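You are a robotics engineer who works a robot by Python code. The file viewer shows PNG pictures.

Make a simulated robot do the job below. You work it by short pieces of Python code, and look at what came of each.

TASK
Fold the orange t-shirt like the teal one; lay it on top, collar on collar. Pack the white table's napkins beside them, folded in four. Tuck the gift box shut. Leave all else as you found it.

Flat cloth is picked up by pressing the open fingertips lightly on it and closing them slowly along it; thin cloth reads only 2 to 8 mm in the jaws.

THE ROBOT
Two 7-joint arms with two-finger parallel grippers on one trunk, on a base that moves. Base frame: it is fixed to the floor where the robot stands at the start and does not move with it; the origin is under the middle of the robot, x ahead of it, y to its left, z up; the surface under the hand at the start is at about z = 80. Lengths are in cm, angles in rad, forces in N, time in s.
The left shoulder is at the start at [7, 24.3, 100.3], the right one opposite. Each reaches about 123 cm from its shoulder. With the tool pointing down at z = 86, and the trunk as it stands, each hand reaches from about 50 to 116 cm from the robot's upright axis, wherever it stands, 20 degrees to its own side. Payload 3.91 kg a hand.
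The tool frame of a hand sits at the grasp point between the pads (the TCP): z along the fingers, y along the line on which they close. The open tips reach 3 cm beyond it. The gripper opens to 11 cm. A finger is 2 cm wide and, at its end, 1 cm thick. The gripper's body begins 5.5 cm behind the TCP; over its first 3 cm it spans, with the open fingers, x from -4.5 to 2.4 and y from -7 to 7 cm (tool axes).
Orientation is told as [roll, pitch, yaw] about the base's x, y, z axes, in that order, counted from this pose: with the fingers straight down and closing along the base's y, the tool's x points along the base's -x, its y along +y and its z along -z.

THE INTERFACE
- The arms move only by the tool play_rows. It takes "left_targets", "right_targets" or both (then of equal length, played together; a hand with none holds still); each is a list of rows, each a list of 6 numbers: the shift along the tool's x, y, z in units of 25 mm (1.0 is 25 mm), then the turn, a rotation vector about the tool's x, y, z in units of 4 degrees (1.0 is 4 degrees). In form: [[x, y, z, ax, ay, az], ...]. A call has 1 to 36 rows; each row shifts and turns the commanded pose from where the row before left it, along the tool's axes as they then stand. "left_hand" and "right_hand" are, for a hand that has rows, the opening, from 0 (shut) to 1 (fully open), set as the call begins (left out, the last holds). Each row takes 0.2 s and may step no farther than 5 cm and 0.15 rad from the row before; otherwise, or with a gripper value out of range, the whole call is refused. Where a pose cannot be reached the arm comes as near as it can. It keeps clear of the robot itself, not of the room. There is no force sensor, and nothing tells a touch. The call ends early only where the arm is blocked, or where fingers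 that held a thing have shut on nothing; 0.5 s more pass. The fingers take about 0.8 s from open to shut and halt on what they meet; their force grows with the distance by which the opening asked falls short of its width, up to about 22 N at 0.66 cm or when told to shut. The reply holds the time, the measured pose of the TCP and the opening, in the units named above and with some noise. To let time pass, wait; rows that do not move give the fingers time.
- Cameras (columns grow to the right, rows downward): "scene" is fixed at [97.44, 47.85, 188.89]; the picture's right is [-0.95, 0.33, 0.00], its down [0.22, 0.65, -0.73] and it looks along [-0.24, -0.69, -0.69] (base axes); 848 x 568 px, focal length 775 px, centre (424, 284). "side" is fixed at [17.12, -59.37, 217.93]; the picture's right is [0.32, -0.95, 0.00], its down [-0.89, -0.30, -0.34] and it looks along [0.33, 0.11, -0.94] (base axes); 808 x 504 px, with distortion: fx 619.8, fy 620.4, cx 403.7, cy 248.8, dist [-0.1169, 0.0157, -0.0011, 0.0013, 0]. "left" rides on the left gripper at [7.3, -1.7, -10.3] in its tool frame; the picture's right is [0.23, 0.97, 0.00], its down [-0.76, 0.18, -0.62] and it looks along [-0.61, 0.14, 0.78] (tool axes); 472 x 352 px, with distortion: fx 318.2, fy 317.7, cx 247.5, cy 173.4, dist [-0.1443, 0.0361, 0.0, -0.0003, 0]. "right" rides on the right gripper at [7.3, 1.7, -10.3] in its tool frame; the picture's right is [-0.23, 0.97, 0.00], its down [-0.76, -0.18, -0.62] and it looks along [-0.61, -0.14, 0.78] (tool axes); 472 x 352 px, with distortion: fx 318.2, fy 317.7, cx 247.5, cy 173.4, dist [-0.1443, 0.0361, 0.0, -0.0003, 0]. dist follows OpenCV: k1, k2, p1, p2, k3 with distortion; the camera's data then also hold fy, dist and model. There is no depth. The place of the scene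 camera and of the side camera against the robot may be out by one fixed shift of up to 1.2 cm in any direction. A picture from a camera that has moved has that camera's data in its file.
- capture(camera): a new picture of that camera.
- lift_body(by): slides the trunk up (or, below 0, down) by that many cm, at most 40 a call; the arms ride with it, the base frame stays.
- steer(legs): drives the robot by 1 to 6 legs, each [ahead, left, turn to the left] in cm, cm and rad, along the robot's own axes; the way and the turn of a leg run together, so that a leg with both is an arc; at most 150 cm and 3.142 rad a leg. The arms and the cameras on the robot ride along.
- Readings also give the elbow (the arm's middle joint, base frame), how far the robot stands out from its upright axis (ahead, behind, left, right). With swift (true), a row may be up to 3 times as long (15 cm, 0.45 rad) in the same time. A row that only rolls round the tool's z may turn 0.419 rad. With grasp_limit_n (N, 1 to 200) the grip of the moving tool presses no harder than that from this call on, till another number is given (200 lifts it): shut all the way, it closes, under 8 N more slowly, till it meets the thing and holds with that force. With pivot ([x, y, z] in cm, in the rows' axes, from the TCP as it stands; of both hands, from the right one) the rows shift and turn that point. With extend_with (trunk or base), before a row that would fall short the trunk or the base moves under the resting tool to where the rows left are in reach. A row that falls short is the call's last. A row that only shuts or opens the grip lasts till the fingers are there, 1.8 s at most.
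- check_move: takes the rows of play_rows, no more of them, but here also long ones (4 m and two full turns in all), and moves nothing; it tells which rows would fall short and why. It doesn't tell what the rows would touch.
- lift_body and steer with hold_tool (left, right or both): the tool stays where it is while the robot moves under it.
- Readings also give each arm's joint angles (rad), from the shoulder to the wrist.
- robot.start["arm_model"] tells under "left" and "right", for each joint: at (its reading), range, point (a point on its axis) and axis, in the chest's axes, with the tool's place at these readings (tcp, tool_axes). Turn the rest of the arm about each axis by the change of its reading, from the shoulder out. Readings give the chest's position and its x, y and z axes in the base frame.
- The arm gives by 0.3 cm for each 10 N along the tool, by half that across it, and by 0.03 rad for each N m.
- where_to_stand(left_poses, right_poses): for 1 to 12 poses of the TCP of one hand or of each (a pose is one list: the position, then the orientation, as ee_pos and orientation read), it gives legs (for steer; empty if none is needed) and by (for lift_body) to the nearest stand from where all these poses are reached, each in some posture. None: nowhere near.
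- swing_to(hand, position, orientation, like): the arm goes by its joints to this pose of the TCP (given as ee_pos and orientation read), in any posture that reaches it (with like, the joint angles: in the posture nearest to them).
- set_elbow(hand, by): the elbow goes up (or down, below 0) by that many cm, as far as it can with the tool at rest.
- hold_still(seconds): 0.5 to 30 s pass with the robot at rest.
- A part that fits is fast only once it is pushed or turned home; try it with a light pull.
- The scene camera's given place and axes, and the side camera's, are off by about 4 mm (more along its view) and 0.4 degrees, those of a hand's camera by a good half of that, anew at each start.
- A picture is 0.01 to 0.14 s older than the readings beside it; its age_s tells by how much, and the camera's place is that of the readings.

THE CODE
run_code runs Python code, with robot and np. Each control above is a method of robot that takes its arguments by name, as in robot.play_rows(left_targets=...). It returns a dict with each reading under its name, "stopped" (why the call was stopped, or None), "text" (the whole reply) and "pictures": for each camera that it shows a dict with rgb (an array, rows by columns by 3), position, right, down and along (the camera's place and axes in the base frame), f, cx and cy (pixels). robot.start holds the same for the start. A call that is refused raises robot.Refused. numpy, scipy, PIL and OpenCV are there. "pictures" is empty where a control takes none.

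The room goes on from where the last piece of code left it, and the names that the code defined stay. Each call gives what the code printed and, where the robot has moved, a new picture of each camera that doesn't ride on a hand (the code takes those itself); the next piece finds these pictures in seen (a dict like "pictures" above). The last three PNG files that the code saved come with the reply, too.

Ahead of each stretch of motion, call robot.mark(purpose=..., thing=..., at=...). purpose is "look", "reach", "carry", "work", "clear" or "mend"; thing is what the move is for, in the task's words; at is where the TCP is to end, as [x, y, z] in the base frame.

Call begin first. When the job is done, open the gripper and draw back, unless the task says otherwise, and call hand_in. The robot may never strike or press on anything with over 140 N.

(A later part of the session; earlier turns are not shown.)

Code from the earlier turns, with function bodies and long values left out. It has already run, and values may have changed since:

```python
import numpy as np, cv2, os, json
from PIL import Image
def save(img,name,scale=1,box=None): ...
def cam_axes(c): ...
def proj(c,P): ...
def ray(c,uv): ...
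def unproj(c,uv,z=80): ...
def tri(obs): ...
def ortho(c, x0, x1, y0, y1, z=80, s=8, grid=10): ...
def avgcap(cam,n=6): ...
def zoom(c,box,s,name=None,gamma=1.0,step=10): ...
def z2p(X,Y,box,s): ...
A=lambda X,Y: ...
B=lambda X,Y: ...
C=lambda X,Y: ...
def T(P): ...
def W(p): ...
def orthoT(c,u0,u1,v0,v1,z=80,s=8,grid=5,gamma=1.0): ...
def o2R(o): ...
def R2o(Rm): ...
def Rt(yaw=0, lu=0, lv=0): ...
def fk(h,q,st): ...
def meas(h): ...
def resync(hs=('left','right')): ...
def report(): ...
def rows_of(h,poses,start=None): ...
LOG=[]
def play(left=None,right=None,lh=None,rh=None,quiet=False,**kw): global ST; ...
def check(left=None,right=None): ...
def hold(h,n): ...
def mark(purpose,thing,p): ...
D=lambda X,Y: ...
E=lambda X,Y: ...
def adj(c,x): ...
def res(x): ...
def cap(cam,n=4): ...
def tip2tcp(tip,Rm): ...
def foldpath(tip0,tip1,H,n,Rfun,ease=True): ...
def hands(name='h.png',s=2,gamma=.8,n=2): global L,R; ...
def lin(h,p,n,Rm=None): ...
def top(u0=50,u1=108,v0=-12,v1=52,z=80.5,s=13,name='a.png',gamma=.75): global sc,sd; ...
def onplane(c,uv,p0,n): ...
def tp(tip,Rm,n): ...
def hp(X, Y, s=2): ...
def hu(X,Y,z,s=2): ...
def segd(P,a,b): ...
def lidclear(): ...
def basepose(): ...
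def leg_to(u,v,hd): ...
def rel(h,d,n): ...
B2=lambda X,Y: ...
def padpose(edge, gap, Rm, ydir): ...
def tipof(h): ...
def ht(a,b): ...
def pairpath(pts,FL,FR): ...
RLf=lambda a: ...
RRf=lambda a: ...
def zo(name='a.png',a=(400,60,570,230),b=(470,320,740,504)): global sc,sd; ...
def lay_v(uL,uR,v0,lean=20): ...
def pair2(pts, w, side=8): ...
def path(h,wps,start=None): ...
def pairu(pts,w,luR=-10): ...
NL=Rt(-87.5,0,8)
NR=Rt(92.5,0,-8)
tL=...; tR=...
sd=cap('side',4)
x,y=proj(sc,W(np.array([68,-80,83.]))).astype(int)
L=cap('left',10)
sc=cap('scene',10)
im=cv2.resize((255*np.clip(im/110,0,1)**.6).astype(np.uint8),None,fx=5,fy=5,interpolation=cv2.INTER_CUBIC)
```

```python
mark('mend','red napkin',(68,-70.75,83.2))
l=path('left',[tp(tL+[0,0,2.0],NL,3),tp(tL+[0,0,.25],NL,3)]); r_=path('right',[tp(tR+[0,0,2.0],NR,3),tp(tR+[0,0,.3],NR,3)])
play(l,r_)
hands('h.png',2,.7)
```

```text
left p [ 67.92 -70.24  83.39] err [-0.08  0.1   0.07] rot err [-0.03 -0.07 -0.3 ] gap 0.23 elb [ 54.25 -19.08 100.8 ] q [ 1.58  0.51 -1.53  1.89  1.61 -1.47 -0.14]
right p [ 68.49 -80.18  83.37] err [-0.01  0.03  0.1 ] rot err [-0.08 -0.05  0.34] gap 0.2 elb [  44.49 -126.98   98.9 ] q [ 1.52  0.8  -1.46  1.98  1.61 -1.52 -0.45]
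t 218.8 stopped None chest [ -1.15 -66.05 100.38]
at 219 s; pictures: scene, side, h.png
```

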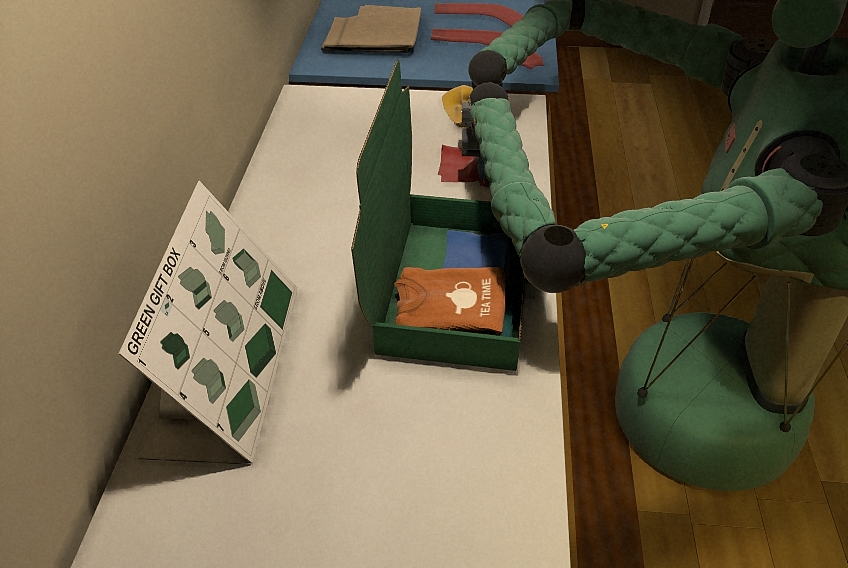

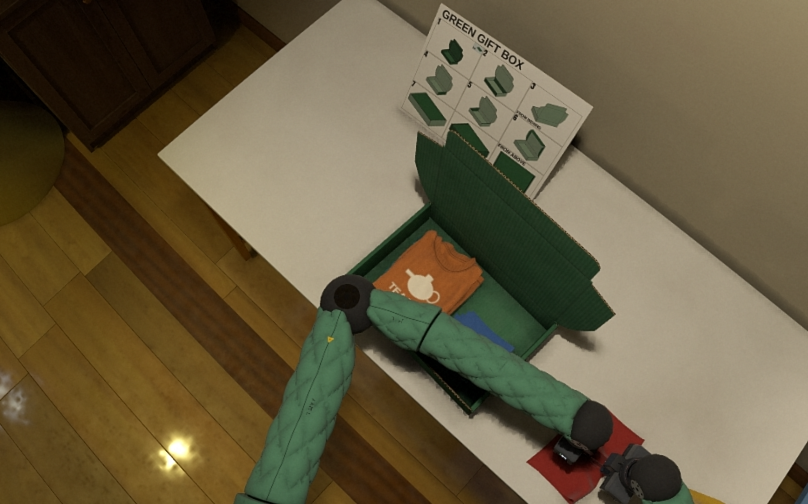

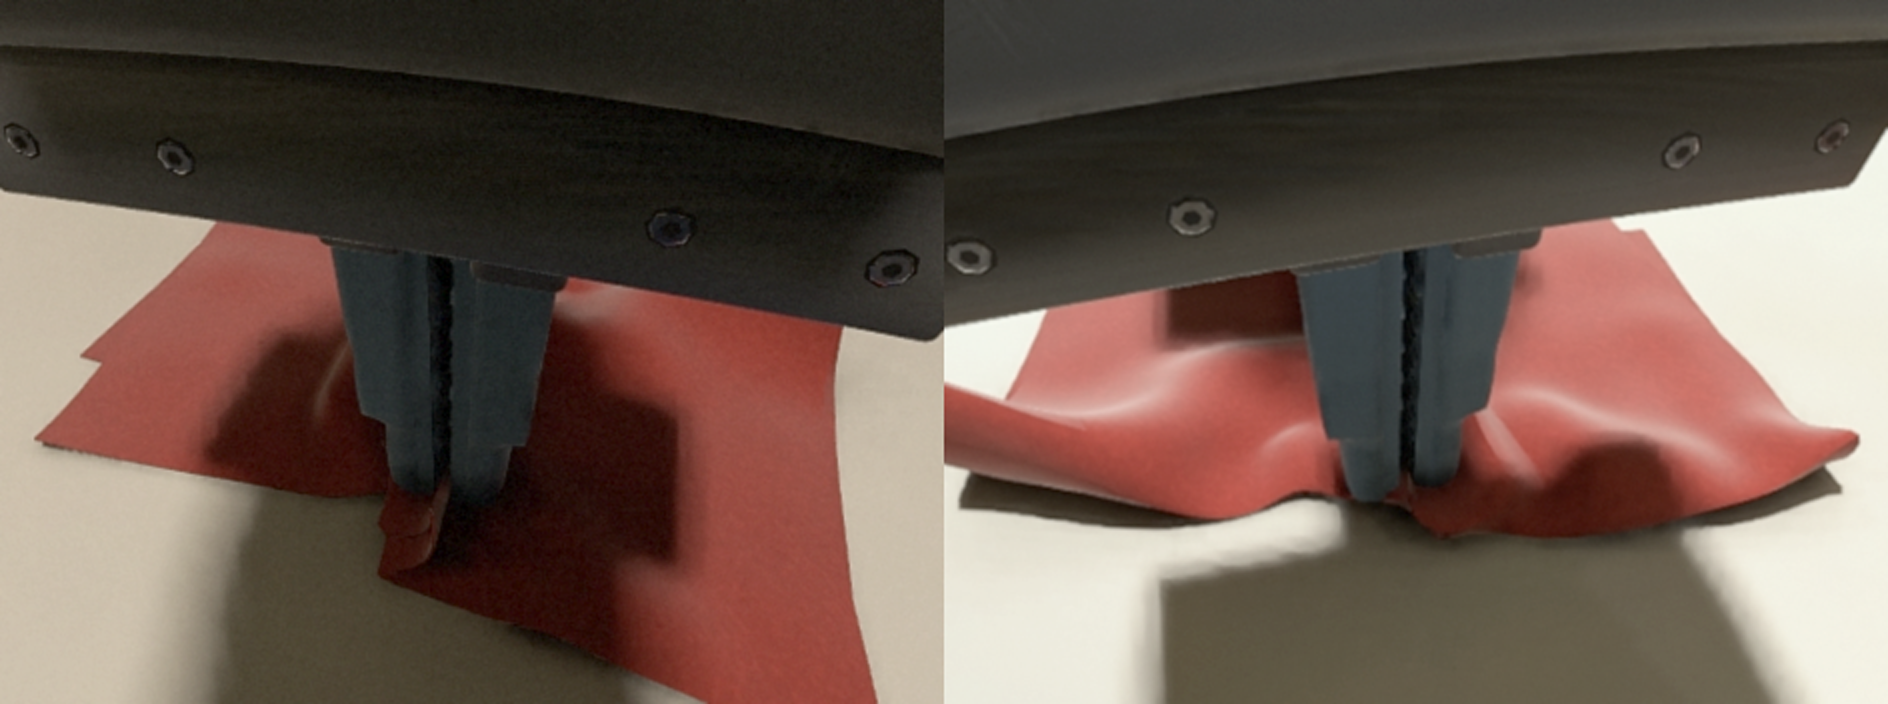

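```python
mark('mend','red napkin',(68,-70.3,83.3))
play(hold('left',3),hold('right',3),lh=4.5,rh=4.5,grasp_limit_n=200,quiet=True)
play(hold('left',3),hold('right',3),lh=9,rh=9)
hands('h.png',2,.7)
```

```text
left p [ 67.86 -70.15  83.35] err [-0.14  0.18  0.03] rot err [ 0.22 -0.45 -0.36] gap 9.01 elb [ 54.21 -18.99 100.9 ] q [ 1.58  0.51 -1.53  1.89  1.6  -1.47 -0.14]
right p [ 68.55 -80.18  83.35] err [0.05 0.04 0.08] rot err [0.08 0.07 0.3 ] gap 9.01 elb [  44.49 -126.98   98.8 ] q [ 1.52  0.81 -1.46  1.98  1.62 -1.52 -0.46]
t 225.6 stopped None chest [ -1.16 -66.05 100.37]
at 226 s; pictures: scene, side, h.png
```

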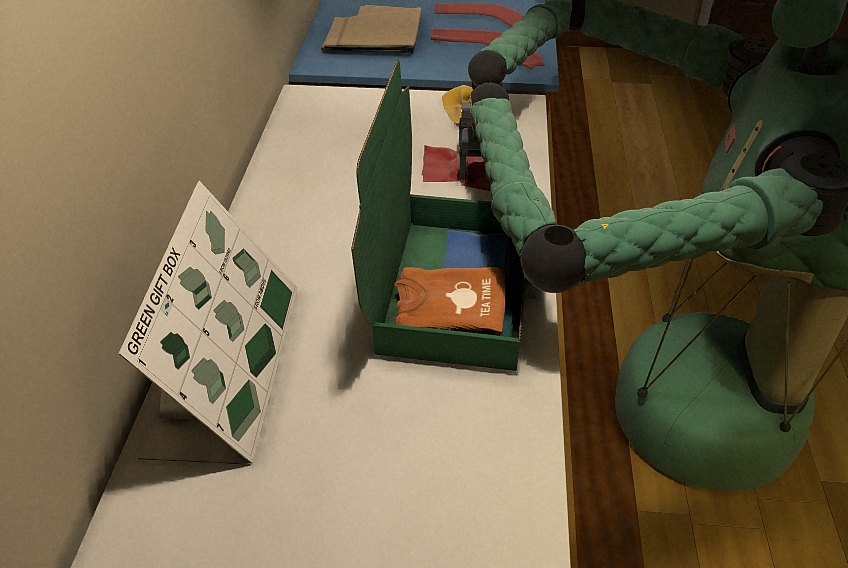

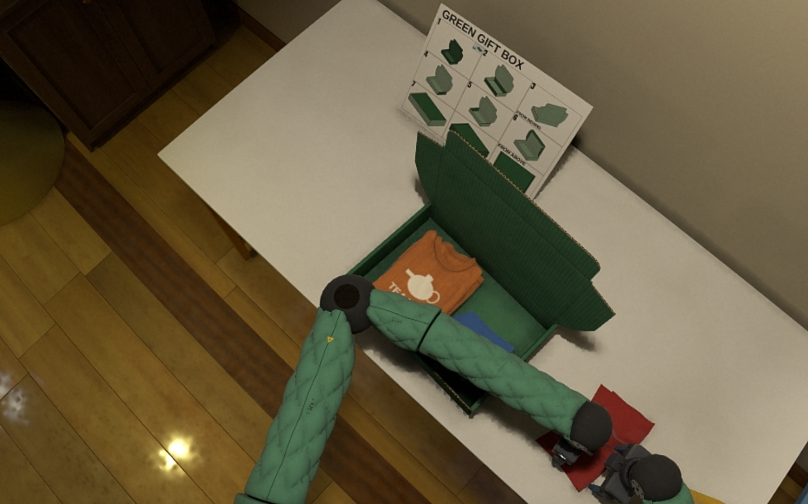

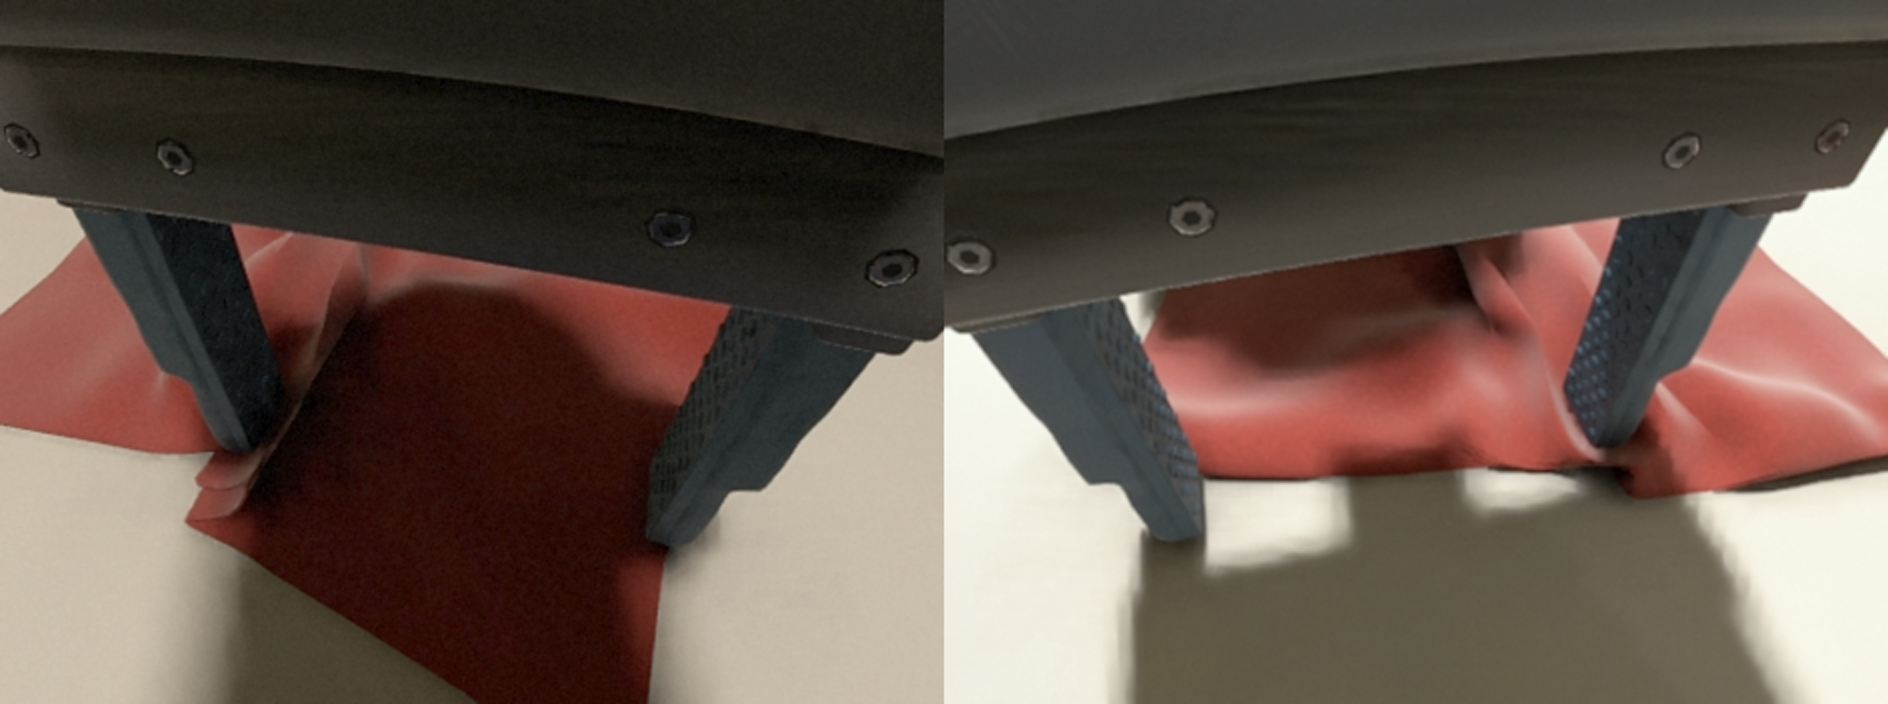

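```python
mark('mend','red napkin',(66,-70,95))
l=path('left',[tp(tL+[0,0,3],NL,2),tp((66,-69,92),Rt(-87.5,0,8),4)]); r_=path('right',[tp(tR+[0,0,3],NR,2),tp((76,-81,92),Rt(92.5,0,-8),4)])
print(check(l,r_))
play(l,r_)
hands('h.png',2,.7)
top(52,92,-92,-58,80.3,22)
```

```text
every row is in reach
left p [ 65.93 -68.43  94.9 ] err [-0.07  0.15 -0.07] rot err [ 0.21 -0.17 -0.4 ] gap 9.01 elb [ 53.29 -17.65 106.6 ] q [ 1.69  0.54 -1.44  1.92  1.74 -1.58 -0.12]
right p [ 76.11 -81.42  95.07] err [ 0.11 -0.01  0.1 ] rot err [0.19 0.19 0.31] gap 9.01 elb [  46.91 -124.04  104.  ] q [ 1.64  0.73 -1.39  1.76  1.73 -1.66 -0.58]
t 227.3 stopped None chest [ -1.1  -66.03 100.43]
at 227 s; pictures: scene, side, h.png, a.png
```

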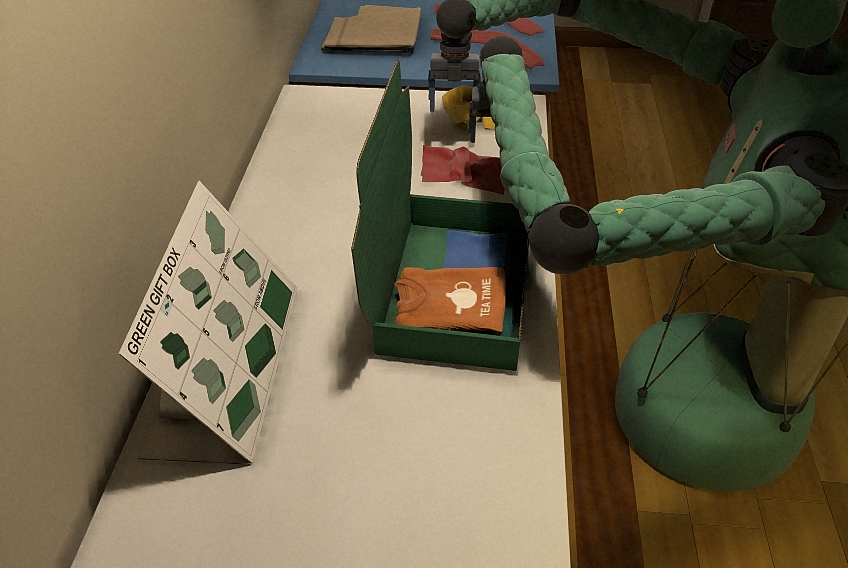

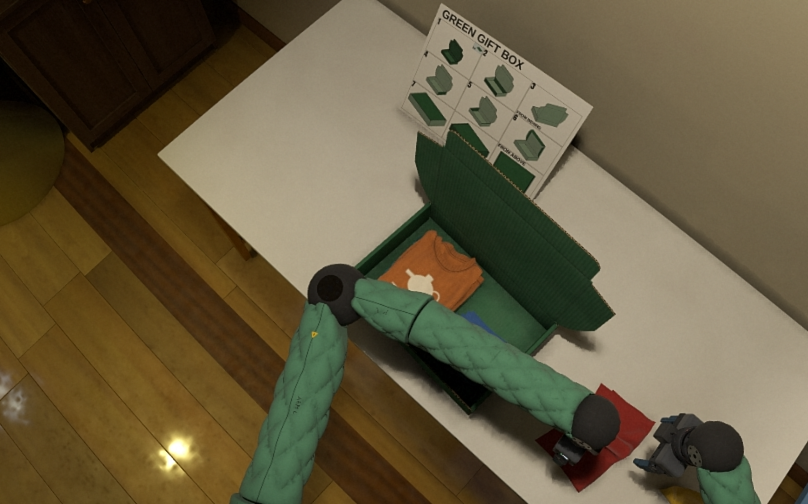

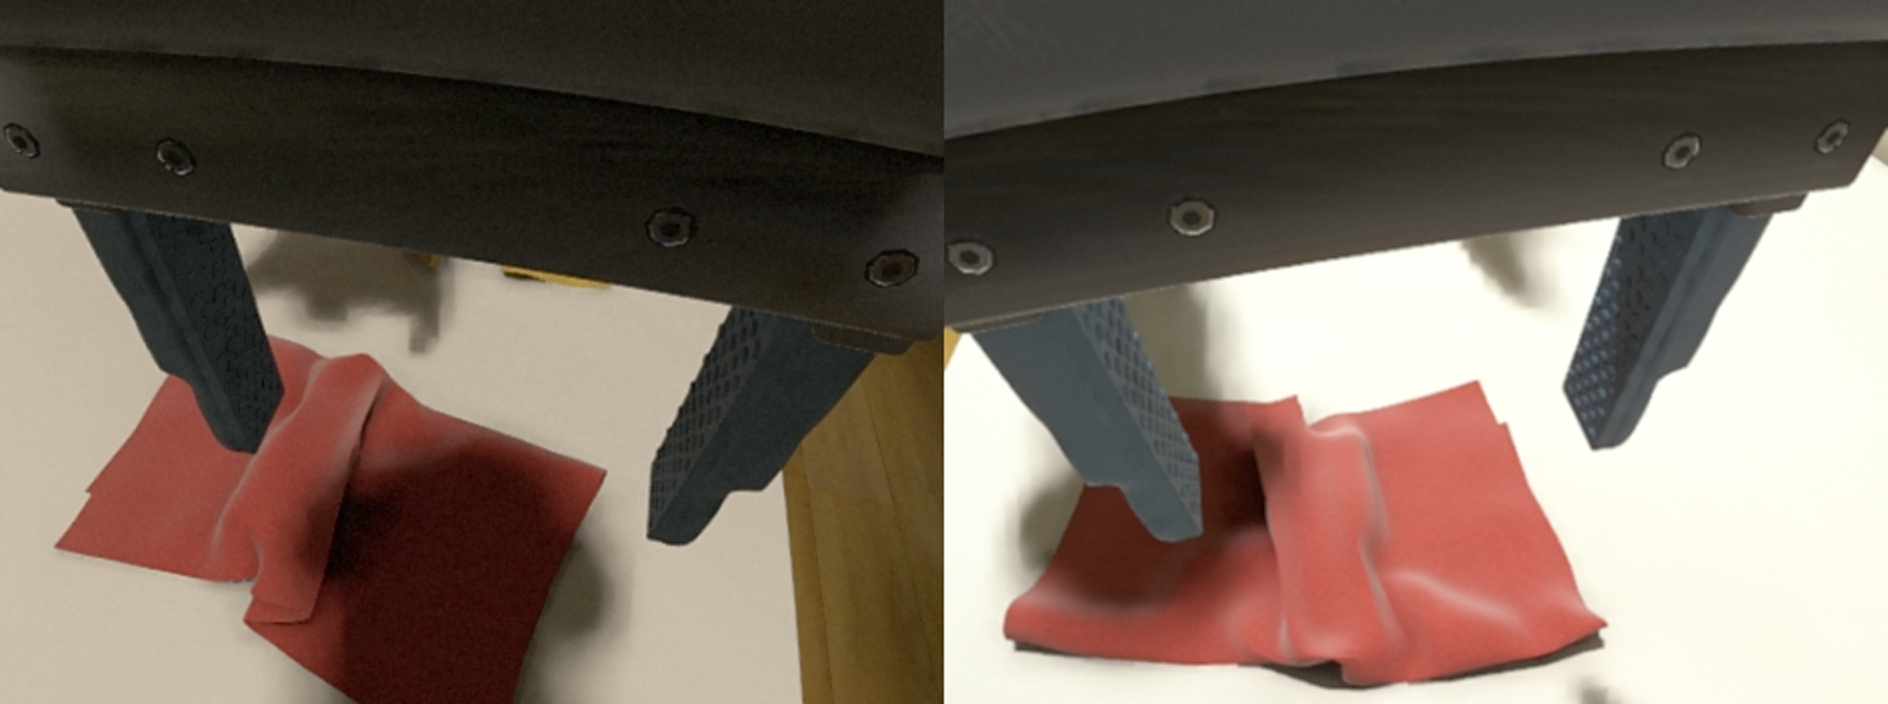

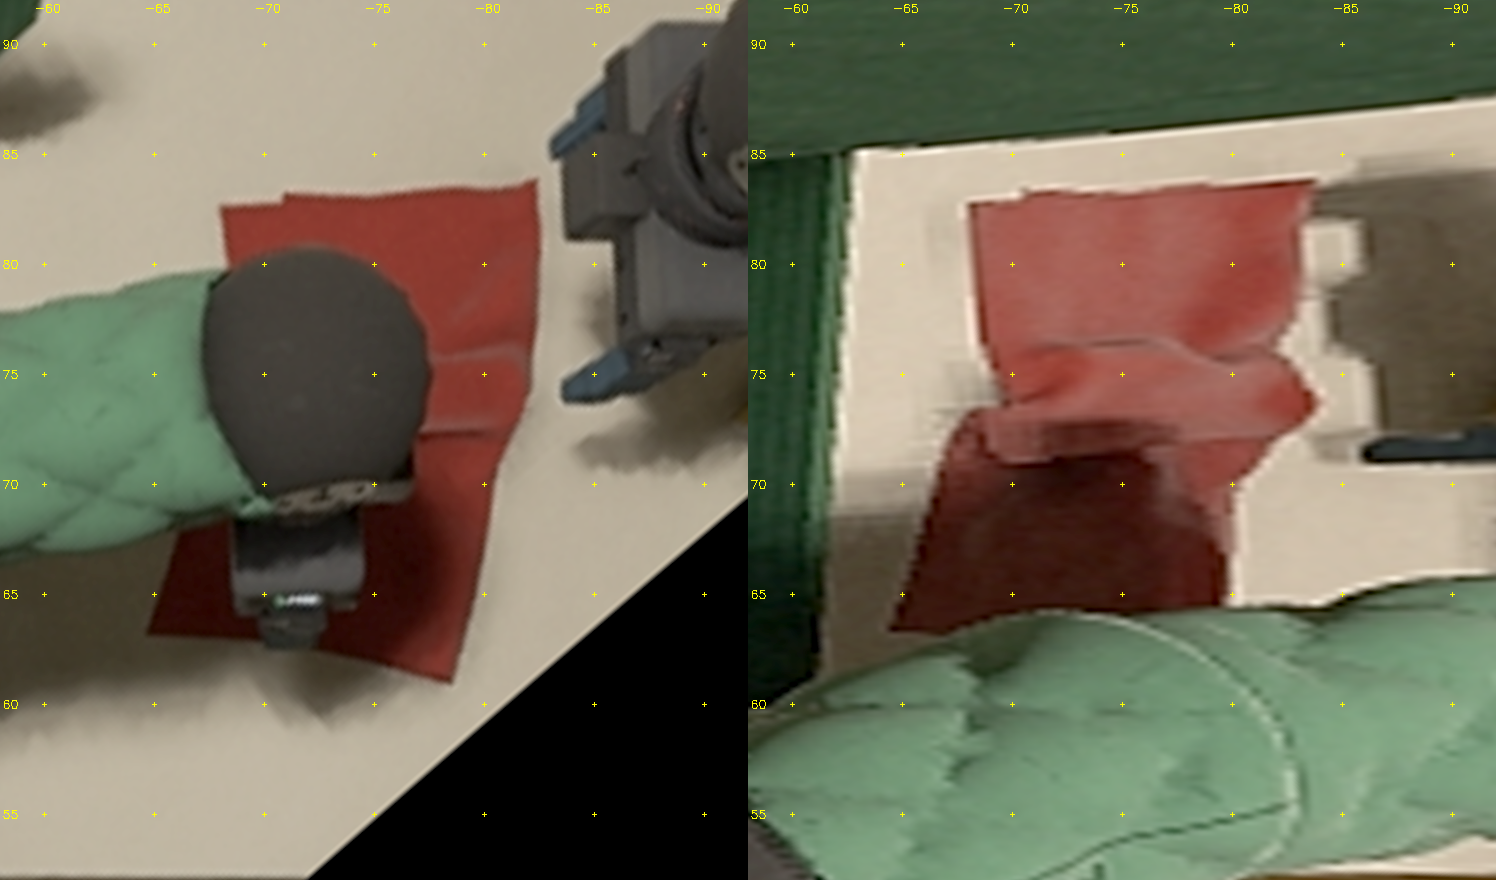

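```python
print('far top corner',ht((54,546),(1478,381)),'far lower',ht((85,491),(1506,424)))
print('edge near part',hu(244,622,80.3),hu(355,703,80.2),'edge far part',hu(220,581,80.3))
pL=np.array([65.5,-66.05,80]); pR=np.array([80.35,-69.25,80]); AL=Rt(-108); AR=Rt(98.5)
l=path('left',[tp(pL+[0,0,3.5],AL,6)]); r_=path('right',[tp(pR+[0,-3,7.5],Rt(96,0,-3),4),tp(pR+[0,0,3.5],AR,3)])
print(check(l,r_))
mark('mend','red napkin',pR+[0,0,6.5])
play(l,r_,lh=3.2,rh=3.2)
lidclear()
hands('h.png',2,.6)
```

```text
far top corner (array([ 82.82, -67.85,  80.05]), array([0.05, 0.05])) far lower (array([ 83.47, -70.82,  79.8 ]), array([0.04, 0.04]))
edge near part [ 73.27 -67.43  80.3 ] [ 68.18 -65.9   80.2 ] edge far part [ 74.97 -68.68  80.3 ]
every row is in reach
left p [ 65.45 -65.9   86.49] err [-0.05  0.15 -0.01] rot err [-0.14 -0.07 -0.18] gap 3.23 elb [ 53.27 -17.11 103.6 ] q [ 1.63  0.55 -1.53  1.96  1.63 -1.62 -0.47]
right p [ 80.4  -69.24  86.7 ] err [0.05 0.01 0.2 ] rot err [ 0.02 -0.11  0.1 ] gap 3.23 elb [  54.06 -112.32  102.6 ] q [ 1.61  0.48 -1.51  1.6   1.59 -1.64 -0.6 ]
t 229.8 stopped None chest [ -1.05 -65.93 100.57]
left wrist [ 65.43 -65.86 105.49] forearm axis to lid 20.4
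right wrist [ 80.37 -69.25 105.7 ] forearm axis to lid 11.9
at 230 s; pictures: scene, side, h.png
```

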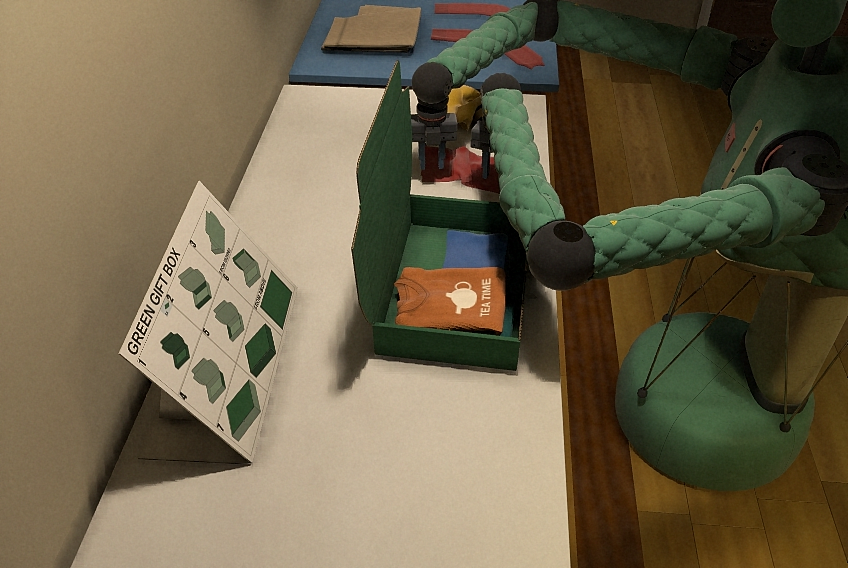

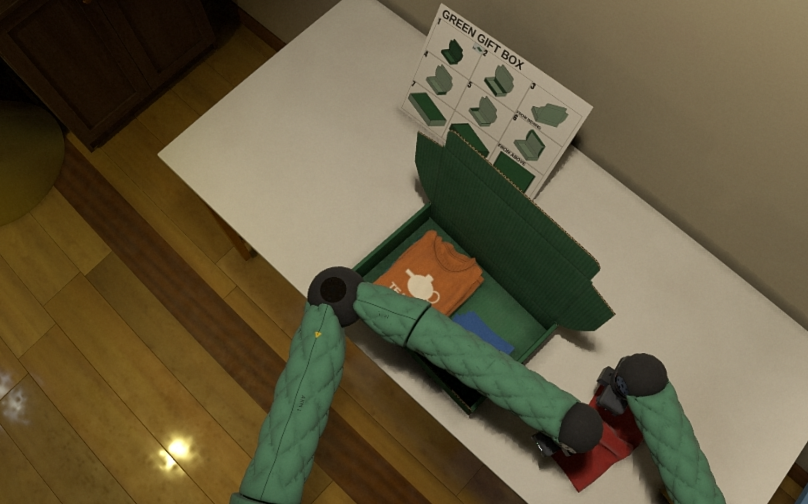

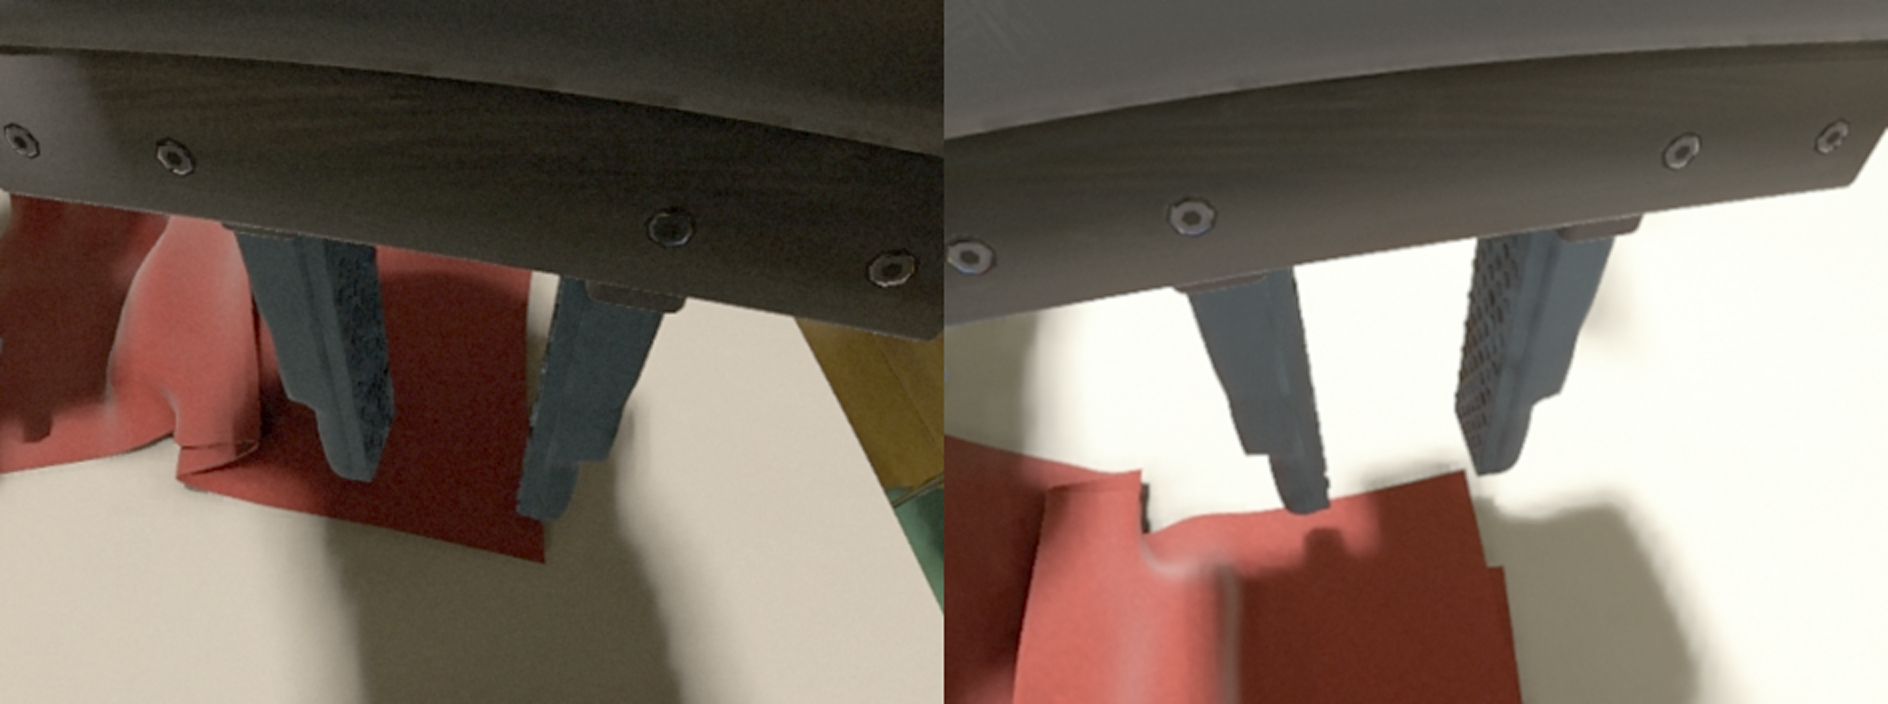

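```python
c1=hu(545,562,80.15); c2=hu(300,513,80.2); print(c1,c2,hu(1464,471,80.15),hu(1330,497,80.15))
e=(c2-c1); e[2]=0; e/=np.linalg.norm(e); n_=np.array([e[1],-e[0],0]); print(e,n_)
pL=c1+2.55*e+.45*n_; pL[2]=79.92; print(pL)
c3=hu(1464,471,80.15); c4=hu(1330,497,80.15); e2=c4-c3; e2[2]=0; e2/=np.linalg.norm(e2); n2=np.array([-e2[1],e2[0],0])
pR=c3+2.55*e2+.8*n2; pR[2]=79.85; print(pR,e2,n2)
mark('mend','red napkin',pR+[0,0,3])
play(path('left',[tp(pL,AL,4)]),path('right',[tp(pR,AR,4)]))
```

```text
[ 63.02 -64.3   80.15] [ 69.66 -66.3   80.2 ] [ 82.76 -67.94  80.15] [ 78.76 -68.49  80.15]
[ 0.96 -0.29  0.  ] [-0.29 -0.96  0.  ]
[ 65.33 -65.47  79.92]
[ 80.34 -69.08  79.85] [-0.99 -0.13  0.  ] [ 0.13 -0.99  0.  ]
left p [ 65.23 -65.37  83.09] err [-0.1   0.1   0.17] rot err [-0.18 -0.18 -0.18] gap 3.23 elb [ 53.02 -16.57 101.6 ] q [ 1.59  0.56 -1.55  1.97  1.58 -1.59 -0.47]
right p [ 80.39 -69.08  83.15] err [0.05 0.   0.3 ] rot err [-0.1  -0.13  0.1 ] gap 3.23 elb [  54.15 -112.28  100.6 ] q [ 1.57  0.48 -1.52  1.61  1.56 -1.62 -0.6 ]
t 231.1 stopped None chest [ -1.1  -65.92 100.6 ]
at 231 s; pictures: scene, side
```

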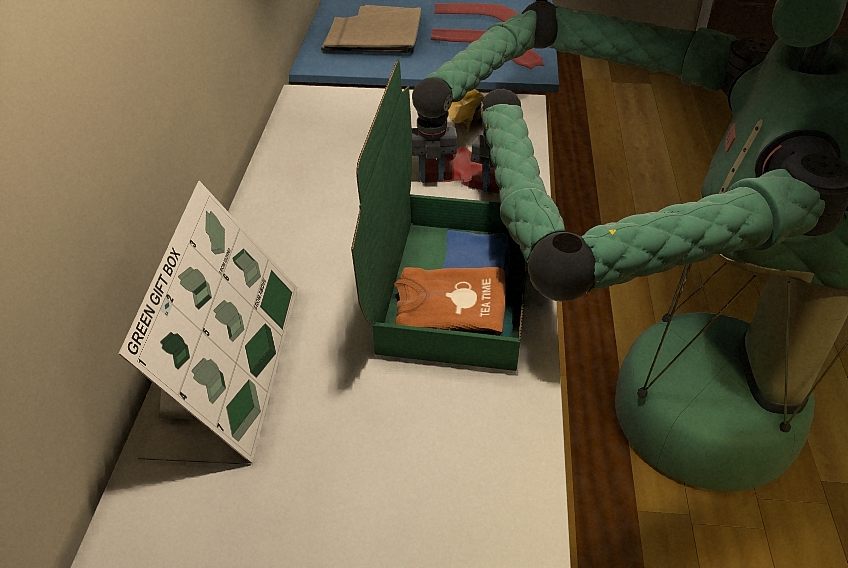

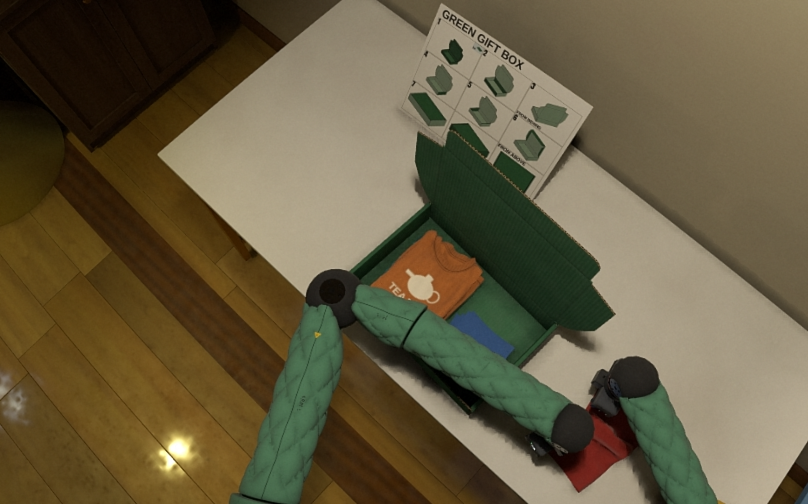

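```python
play(hold('left',11),hold('right',11),lh=0,rh=0,grasp_limit_n=7)
mark('mend','red napkin',(80,-71,89))
l=path('left',[tp(pL+[0,-.2,1.5],AL,2),tp((61.8,-69.5,86),Rt(-90),5)]); r_=path('right',[tp(pR+[0,-.2,1.5],AR,2),tp((79.8,-70.5,86),Rt(90),5)])
play(l,r_,lh=0,rh=0,grasp_limit_n=20)
hands('h.png',2,.6)
```

```text
left p [ 65.31 -65.31  83.09] err [-0.02  0.16  0.17] rot err [ 0.14  0.07 -0.3 ] gap 0.0 elb [ 53.02 -16.57 102.  ] q [ 1.6   0.56 -1.56  1.97  1.59 -1.58 -0.47]
right p [ 80.41 -69.05  83.14] err [0.07 0.02 0.29] rot err [-0.3   0.07  0.21] gap 0.17 elb [  54.2  -112.15  100.6 ] q [ 1.57  0.48 -1.52  1.6   1.56 -1.62 -0.6 ]
t 235.6 stopped None chest [ -1.12 -65.91 100.44]
left p [ 61.78 -69.41  88.99] err [-0.02  0.09 -0.01] rot err [ 0.17  0.23 -0.19] gap 0.0 elb [ 54.39 -19.9  105.7 ] q [ 1.67  0.49 -1.52  2.    1.68 -1.62 -0.06]
right p [ 79.76 -70.43  89.1 ] err [-0.04  0.07  0.1 ] rot err [-0.29  0.11  0.12] gap 0.17 elb [  53.61 -113.29  103.7 ] q [ 1.63  0.5  -1.49  1.62  1.62 -1.67 -0.46]
t 238.1 stopped None chest [ -1.05 -65.96 100.45]
at 238 s; pictures: scene, side, h.png
```

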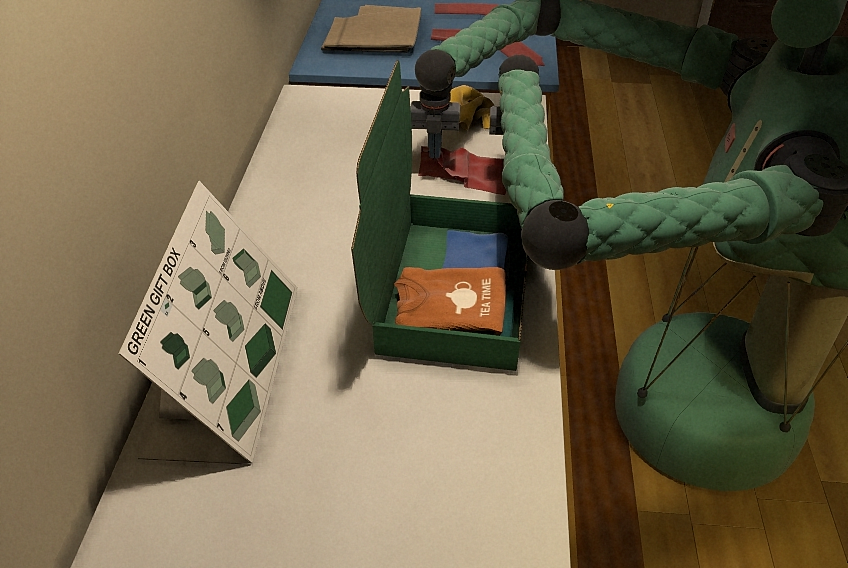

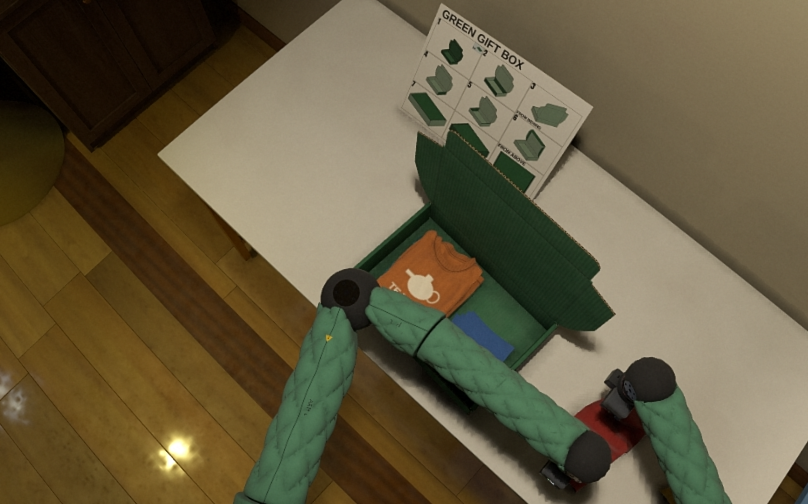

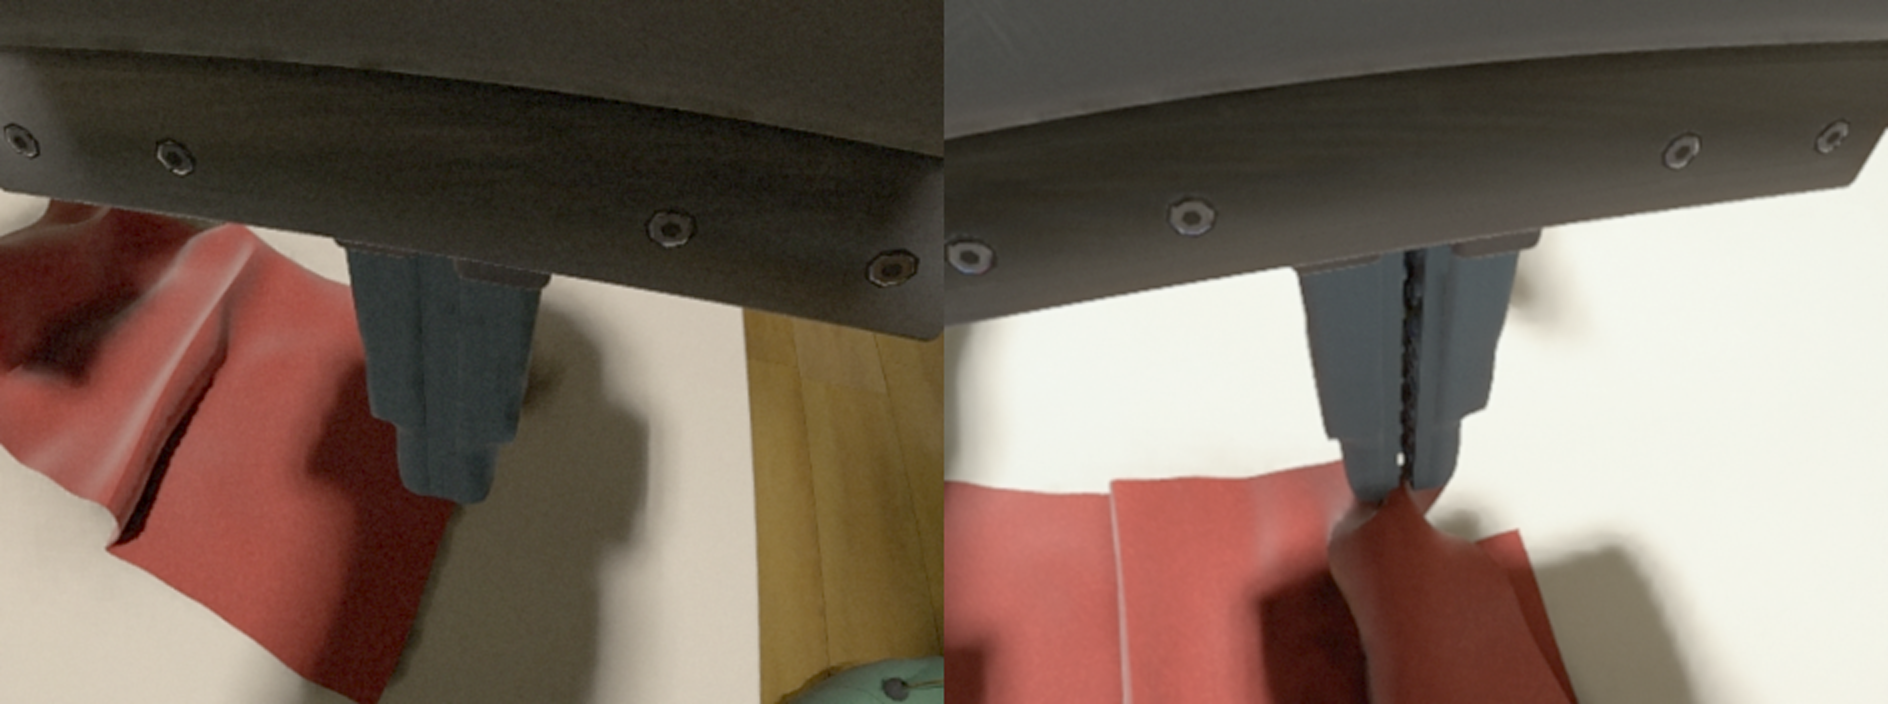

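```python
a1=hu(106,548,80.3); a2=hu(250,628,80.2); a3=hu(362,701,80.2); b1=hu(383,697,80.2); b2=hu(452,510,80.2)
print(a1,a2,a3,b1,b2)
top(52,92,-92,-58,80.3,22)
```

```text
[ 72.43 -66.63  80.3 ] [ 66.9  -65.56  80.2 ] [ 63.1  -64.44  80.2 ] [ 62.57 -64.68  80.2 ] [ 61.95 -70.66  80.2 ]
at 238 s; pictures: a.png
```

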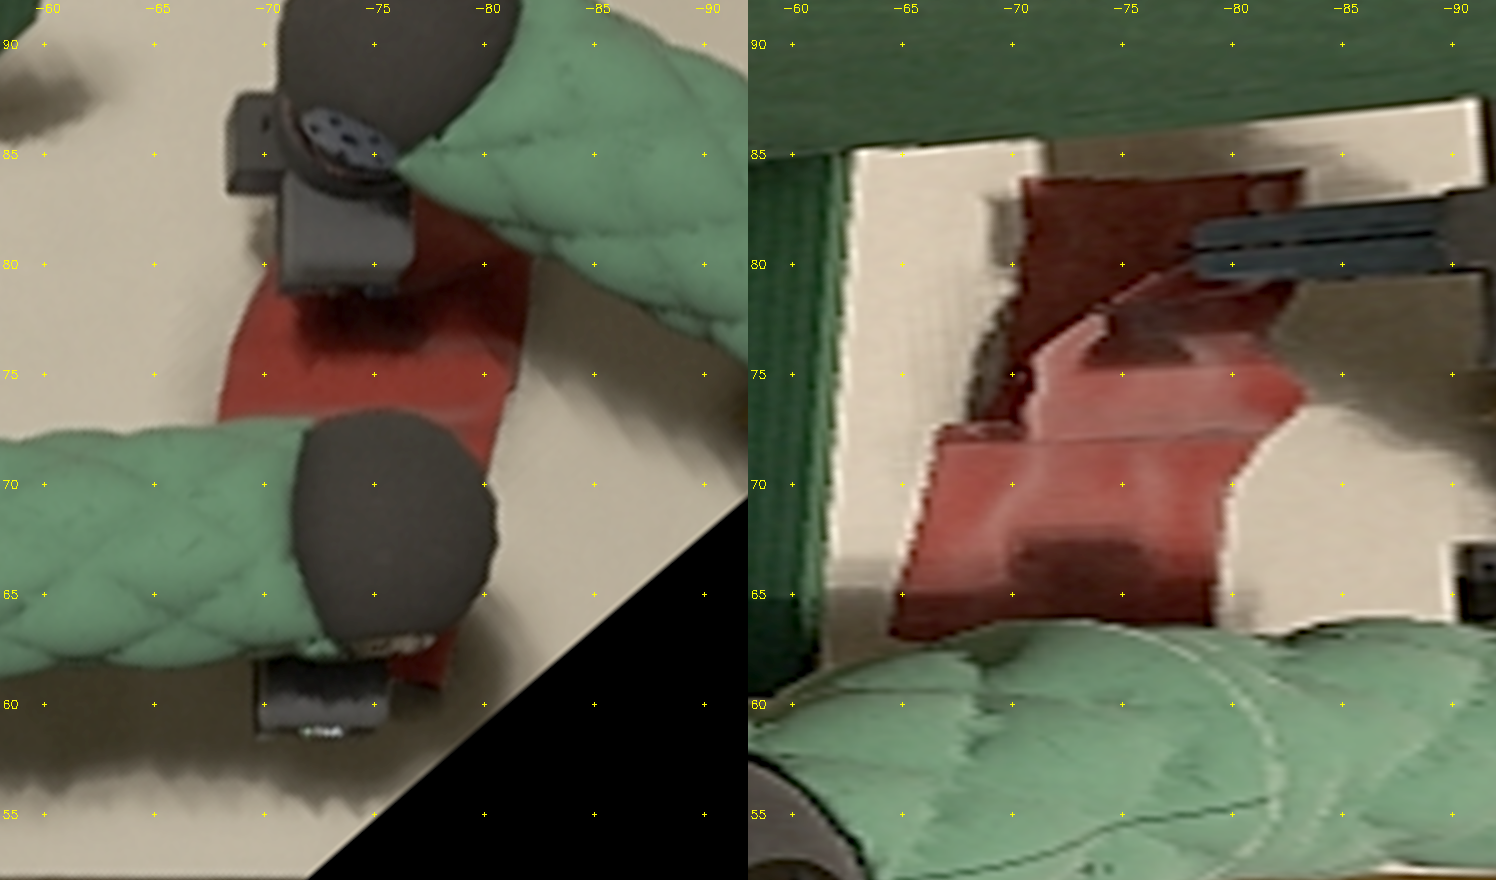

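```python
pL=np.array([65.05,-65.9,79.8]); AL=Rt(-104)
mark('mend','red napkin',pL+[0,0,3])
play(path('left',[tp(pL+[-.3,-.3,2.2],AL,4),tp(pL,AL,3)]),lh=3.5,grasp_limit_n=200)
hands('h.png',2,.6)
```

```text
left p [ 64.98 -65.81  83.11] err [-0.07  0.09  0.31] rot err [-0.25  0.18 -0.17] gap 3.5 elb [ 53.14 -16.84 101.7 ] q [ 1.59  0.56 -1.55  1.97  1.59 -1.59 -0.39]
right p [ 79.74 -70.39  89.17] err [-0.06  0.11  0.17] rot err [-0.29  0.11  0.12] gap 0.17 elb [  53.61 -113.29  103.7 ] q [ 1.63  0.5  -1.49  1.62  1.62 -1.67 -0.46]
t 239.8 stopped None chest [ -1.12 -65.93 100.48]
at 240 s; pictures: scene, side, h.png
```

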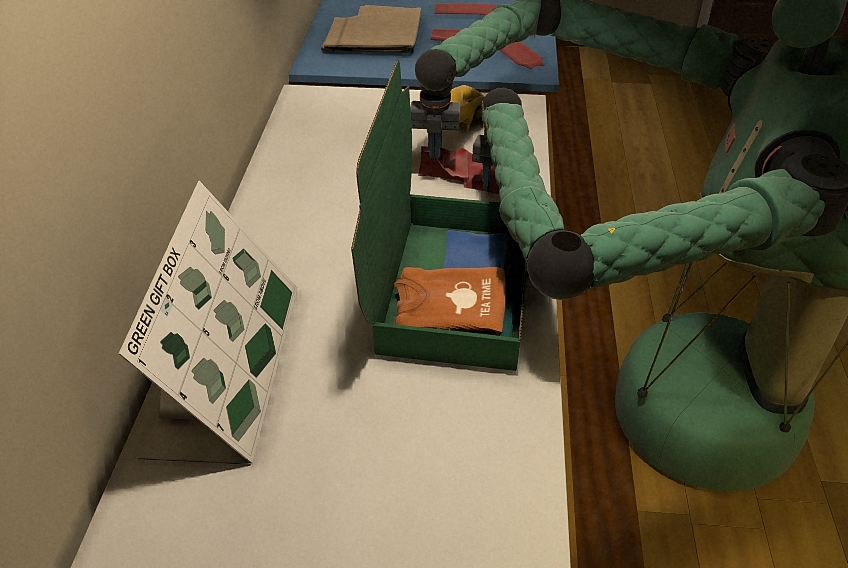

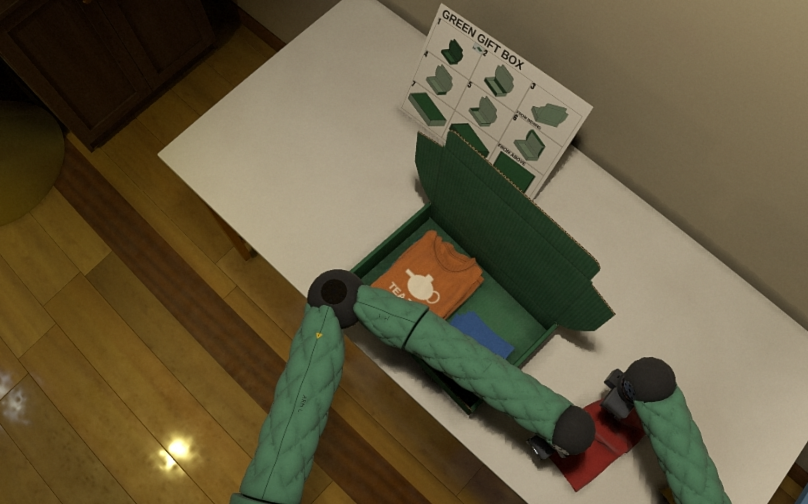

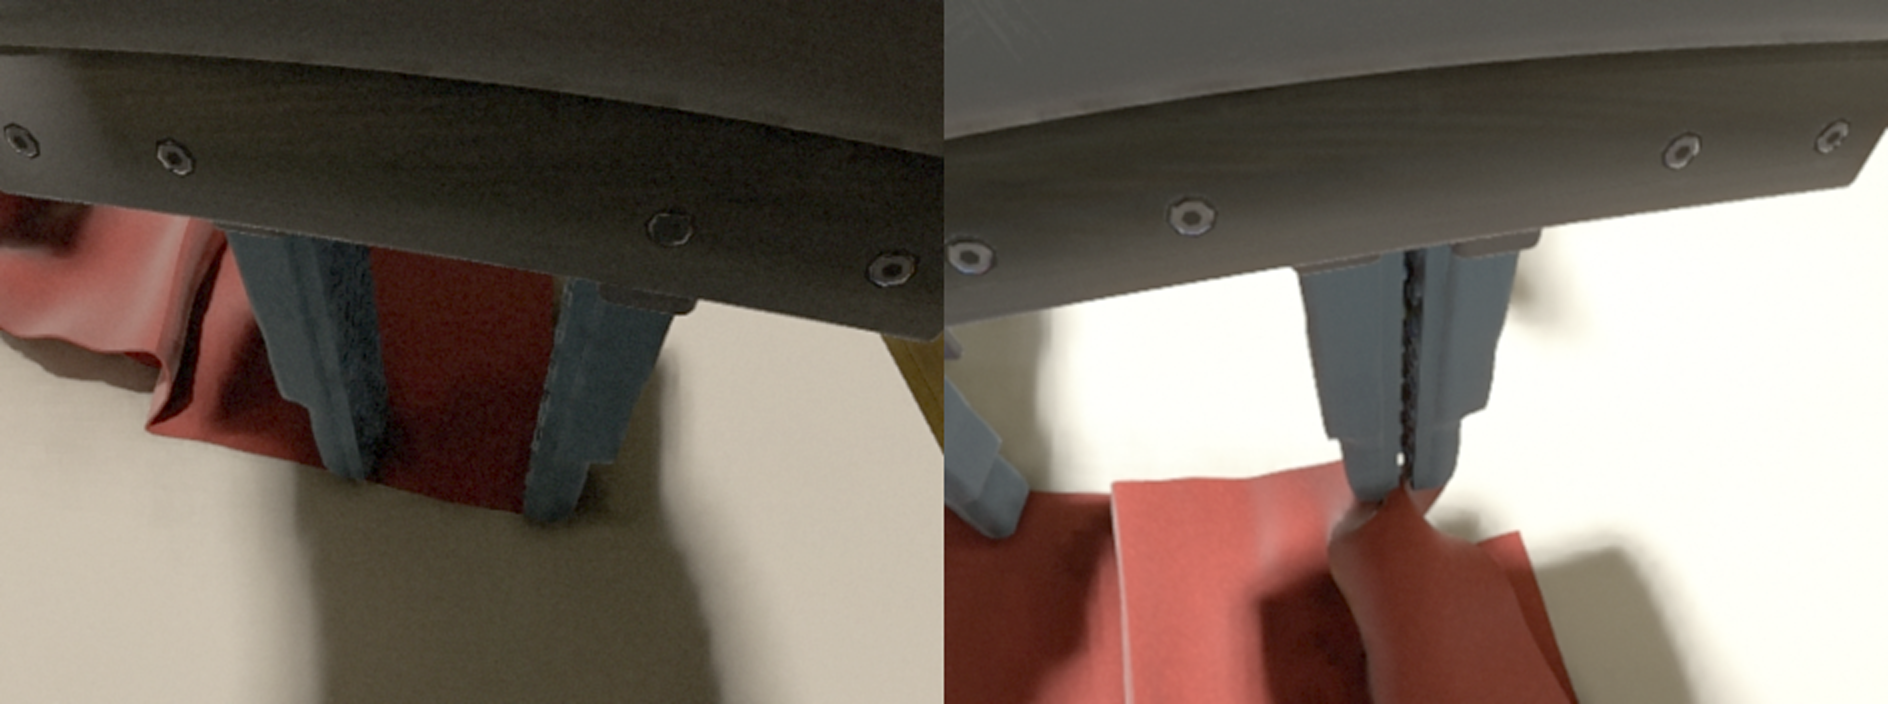

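```python
play(hold('left',12),lh=0,grasp_limit_n=7)
hands('h.png',2,.6)
```

```text
left p [ 65.08 -65.81  83.11] err [0.03 0.09 0.31] rot err [ 0.03  0.11 -0.29] gap 0.23 elb [ 53.28 -16.89 101.6 ] q [ 1.59  0.55 -1.55  1.97  1.59 -1.59 -0.39]
right p [ 79.77 -70.4   89.12] err [-0.03  0.1   0.12] rot err [-0.29  0.11  0.12] gap 0.17 elb [  53.61 -113.29  103.7 ] q [ 1.63  0.5  -1.49  1.62  1.62 -1.67 -0.46]
t 244.8 stopped None chest [ -1.11 -65.92 100.46]
at 245 s; pictures: scene, side, h.png
```

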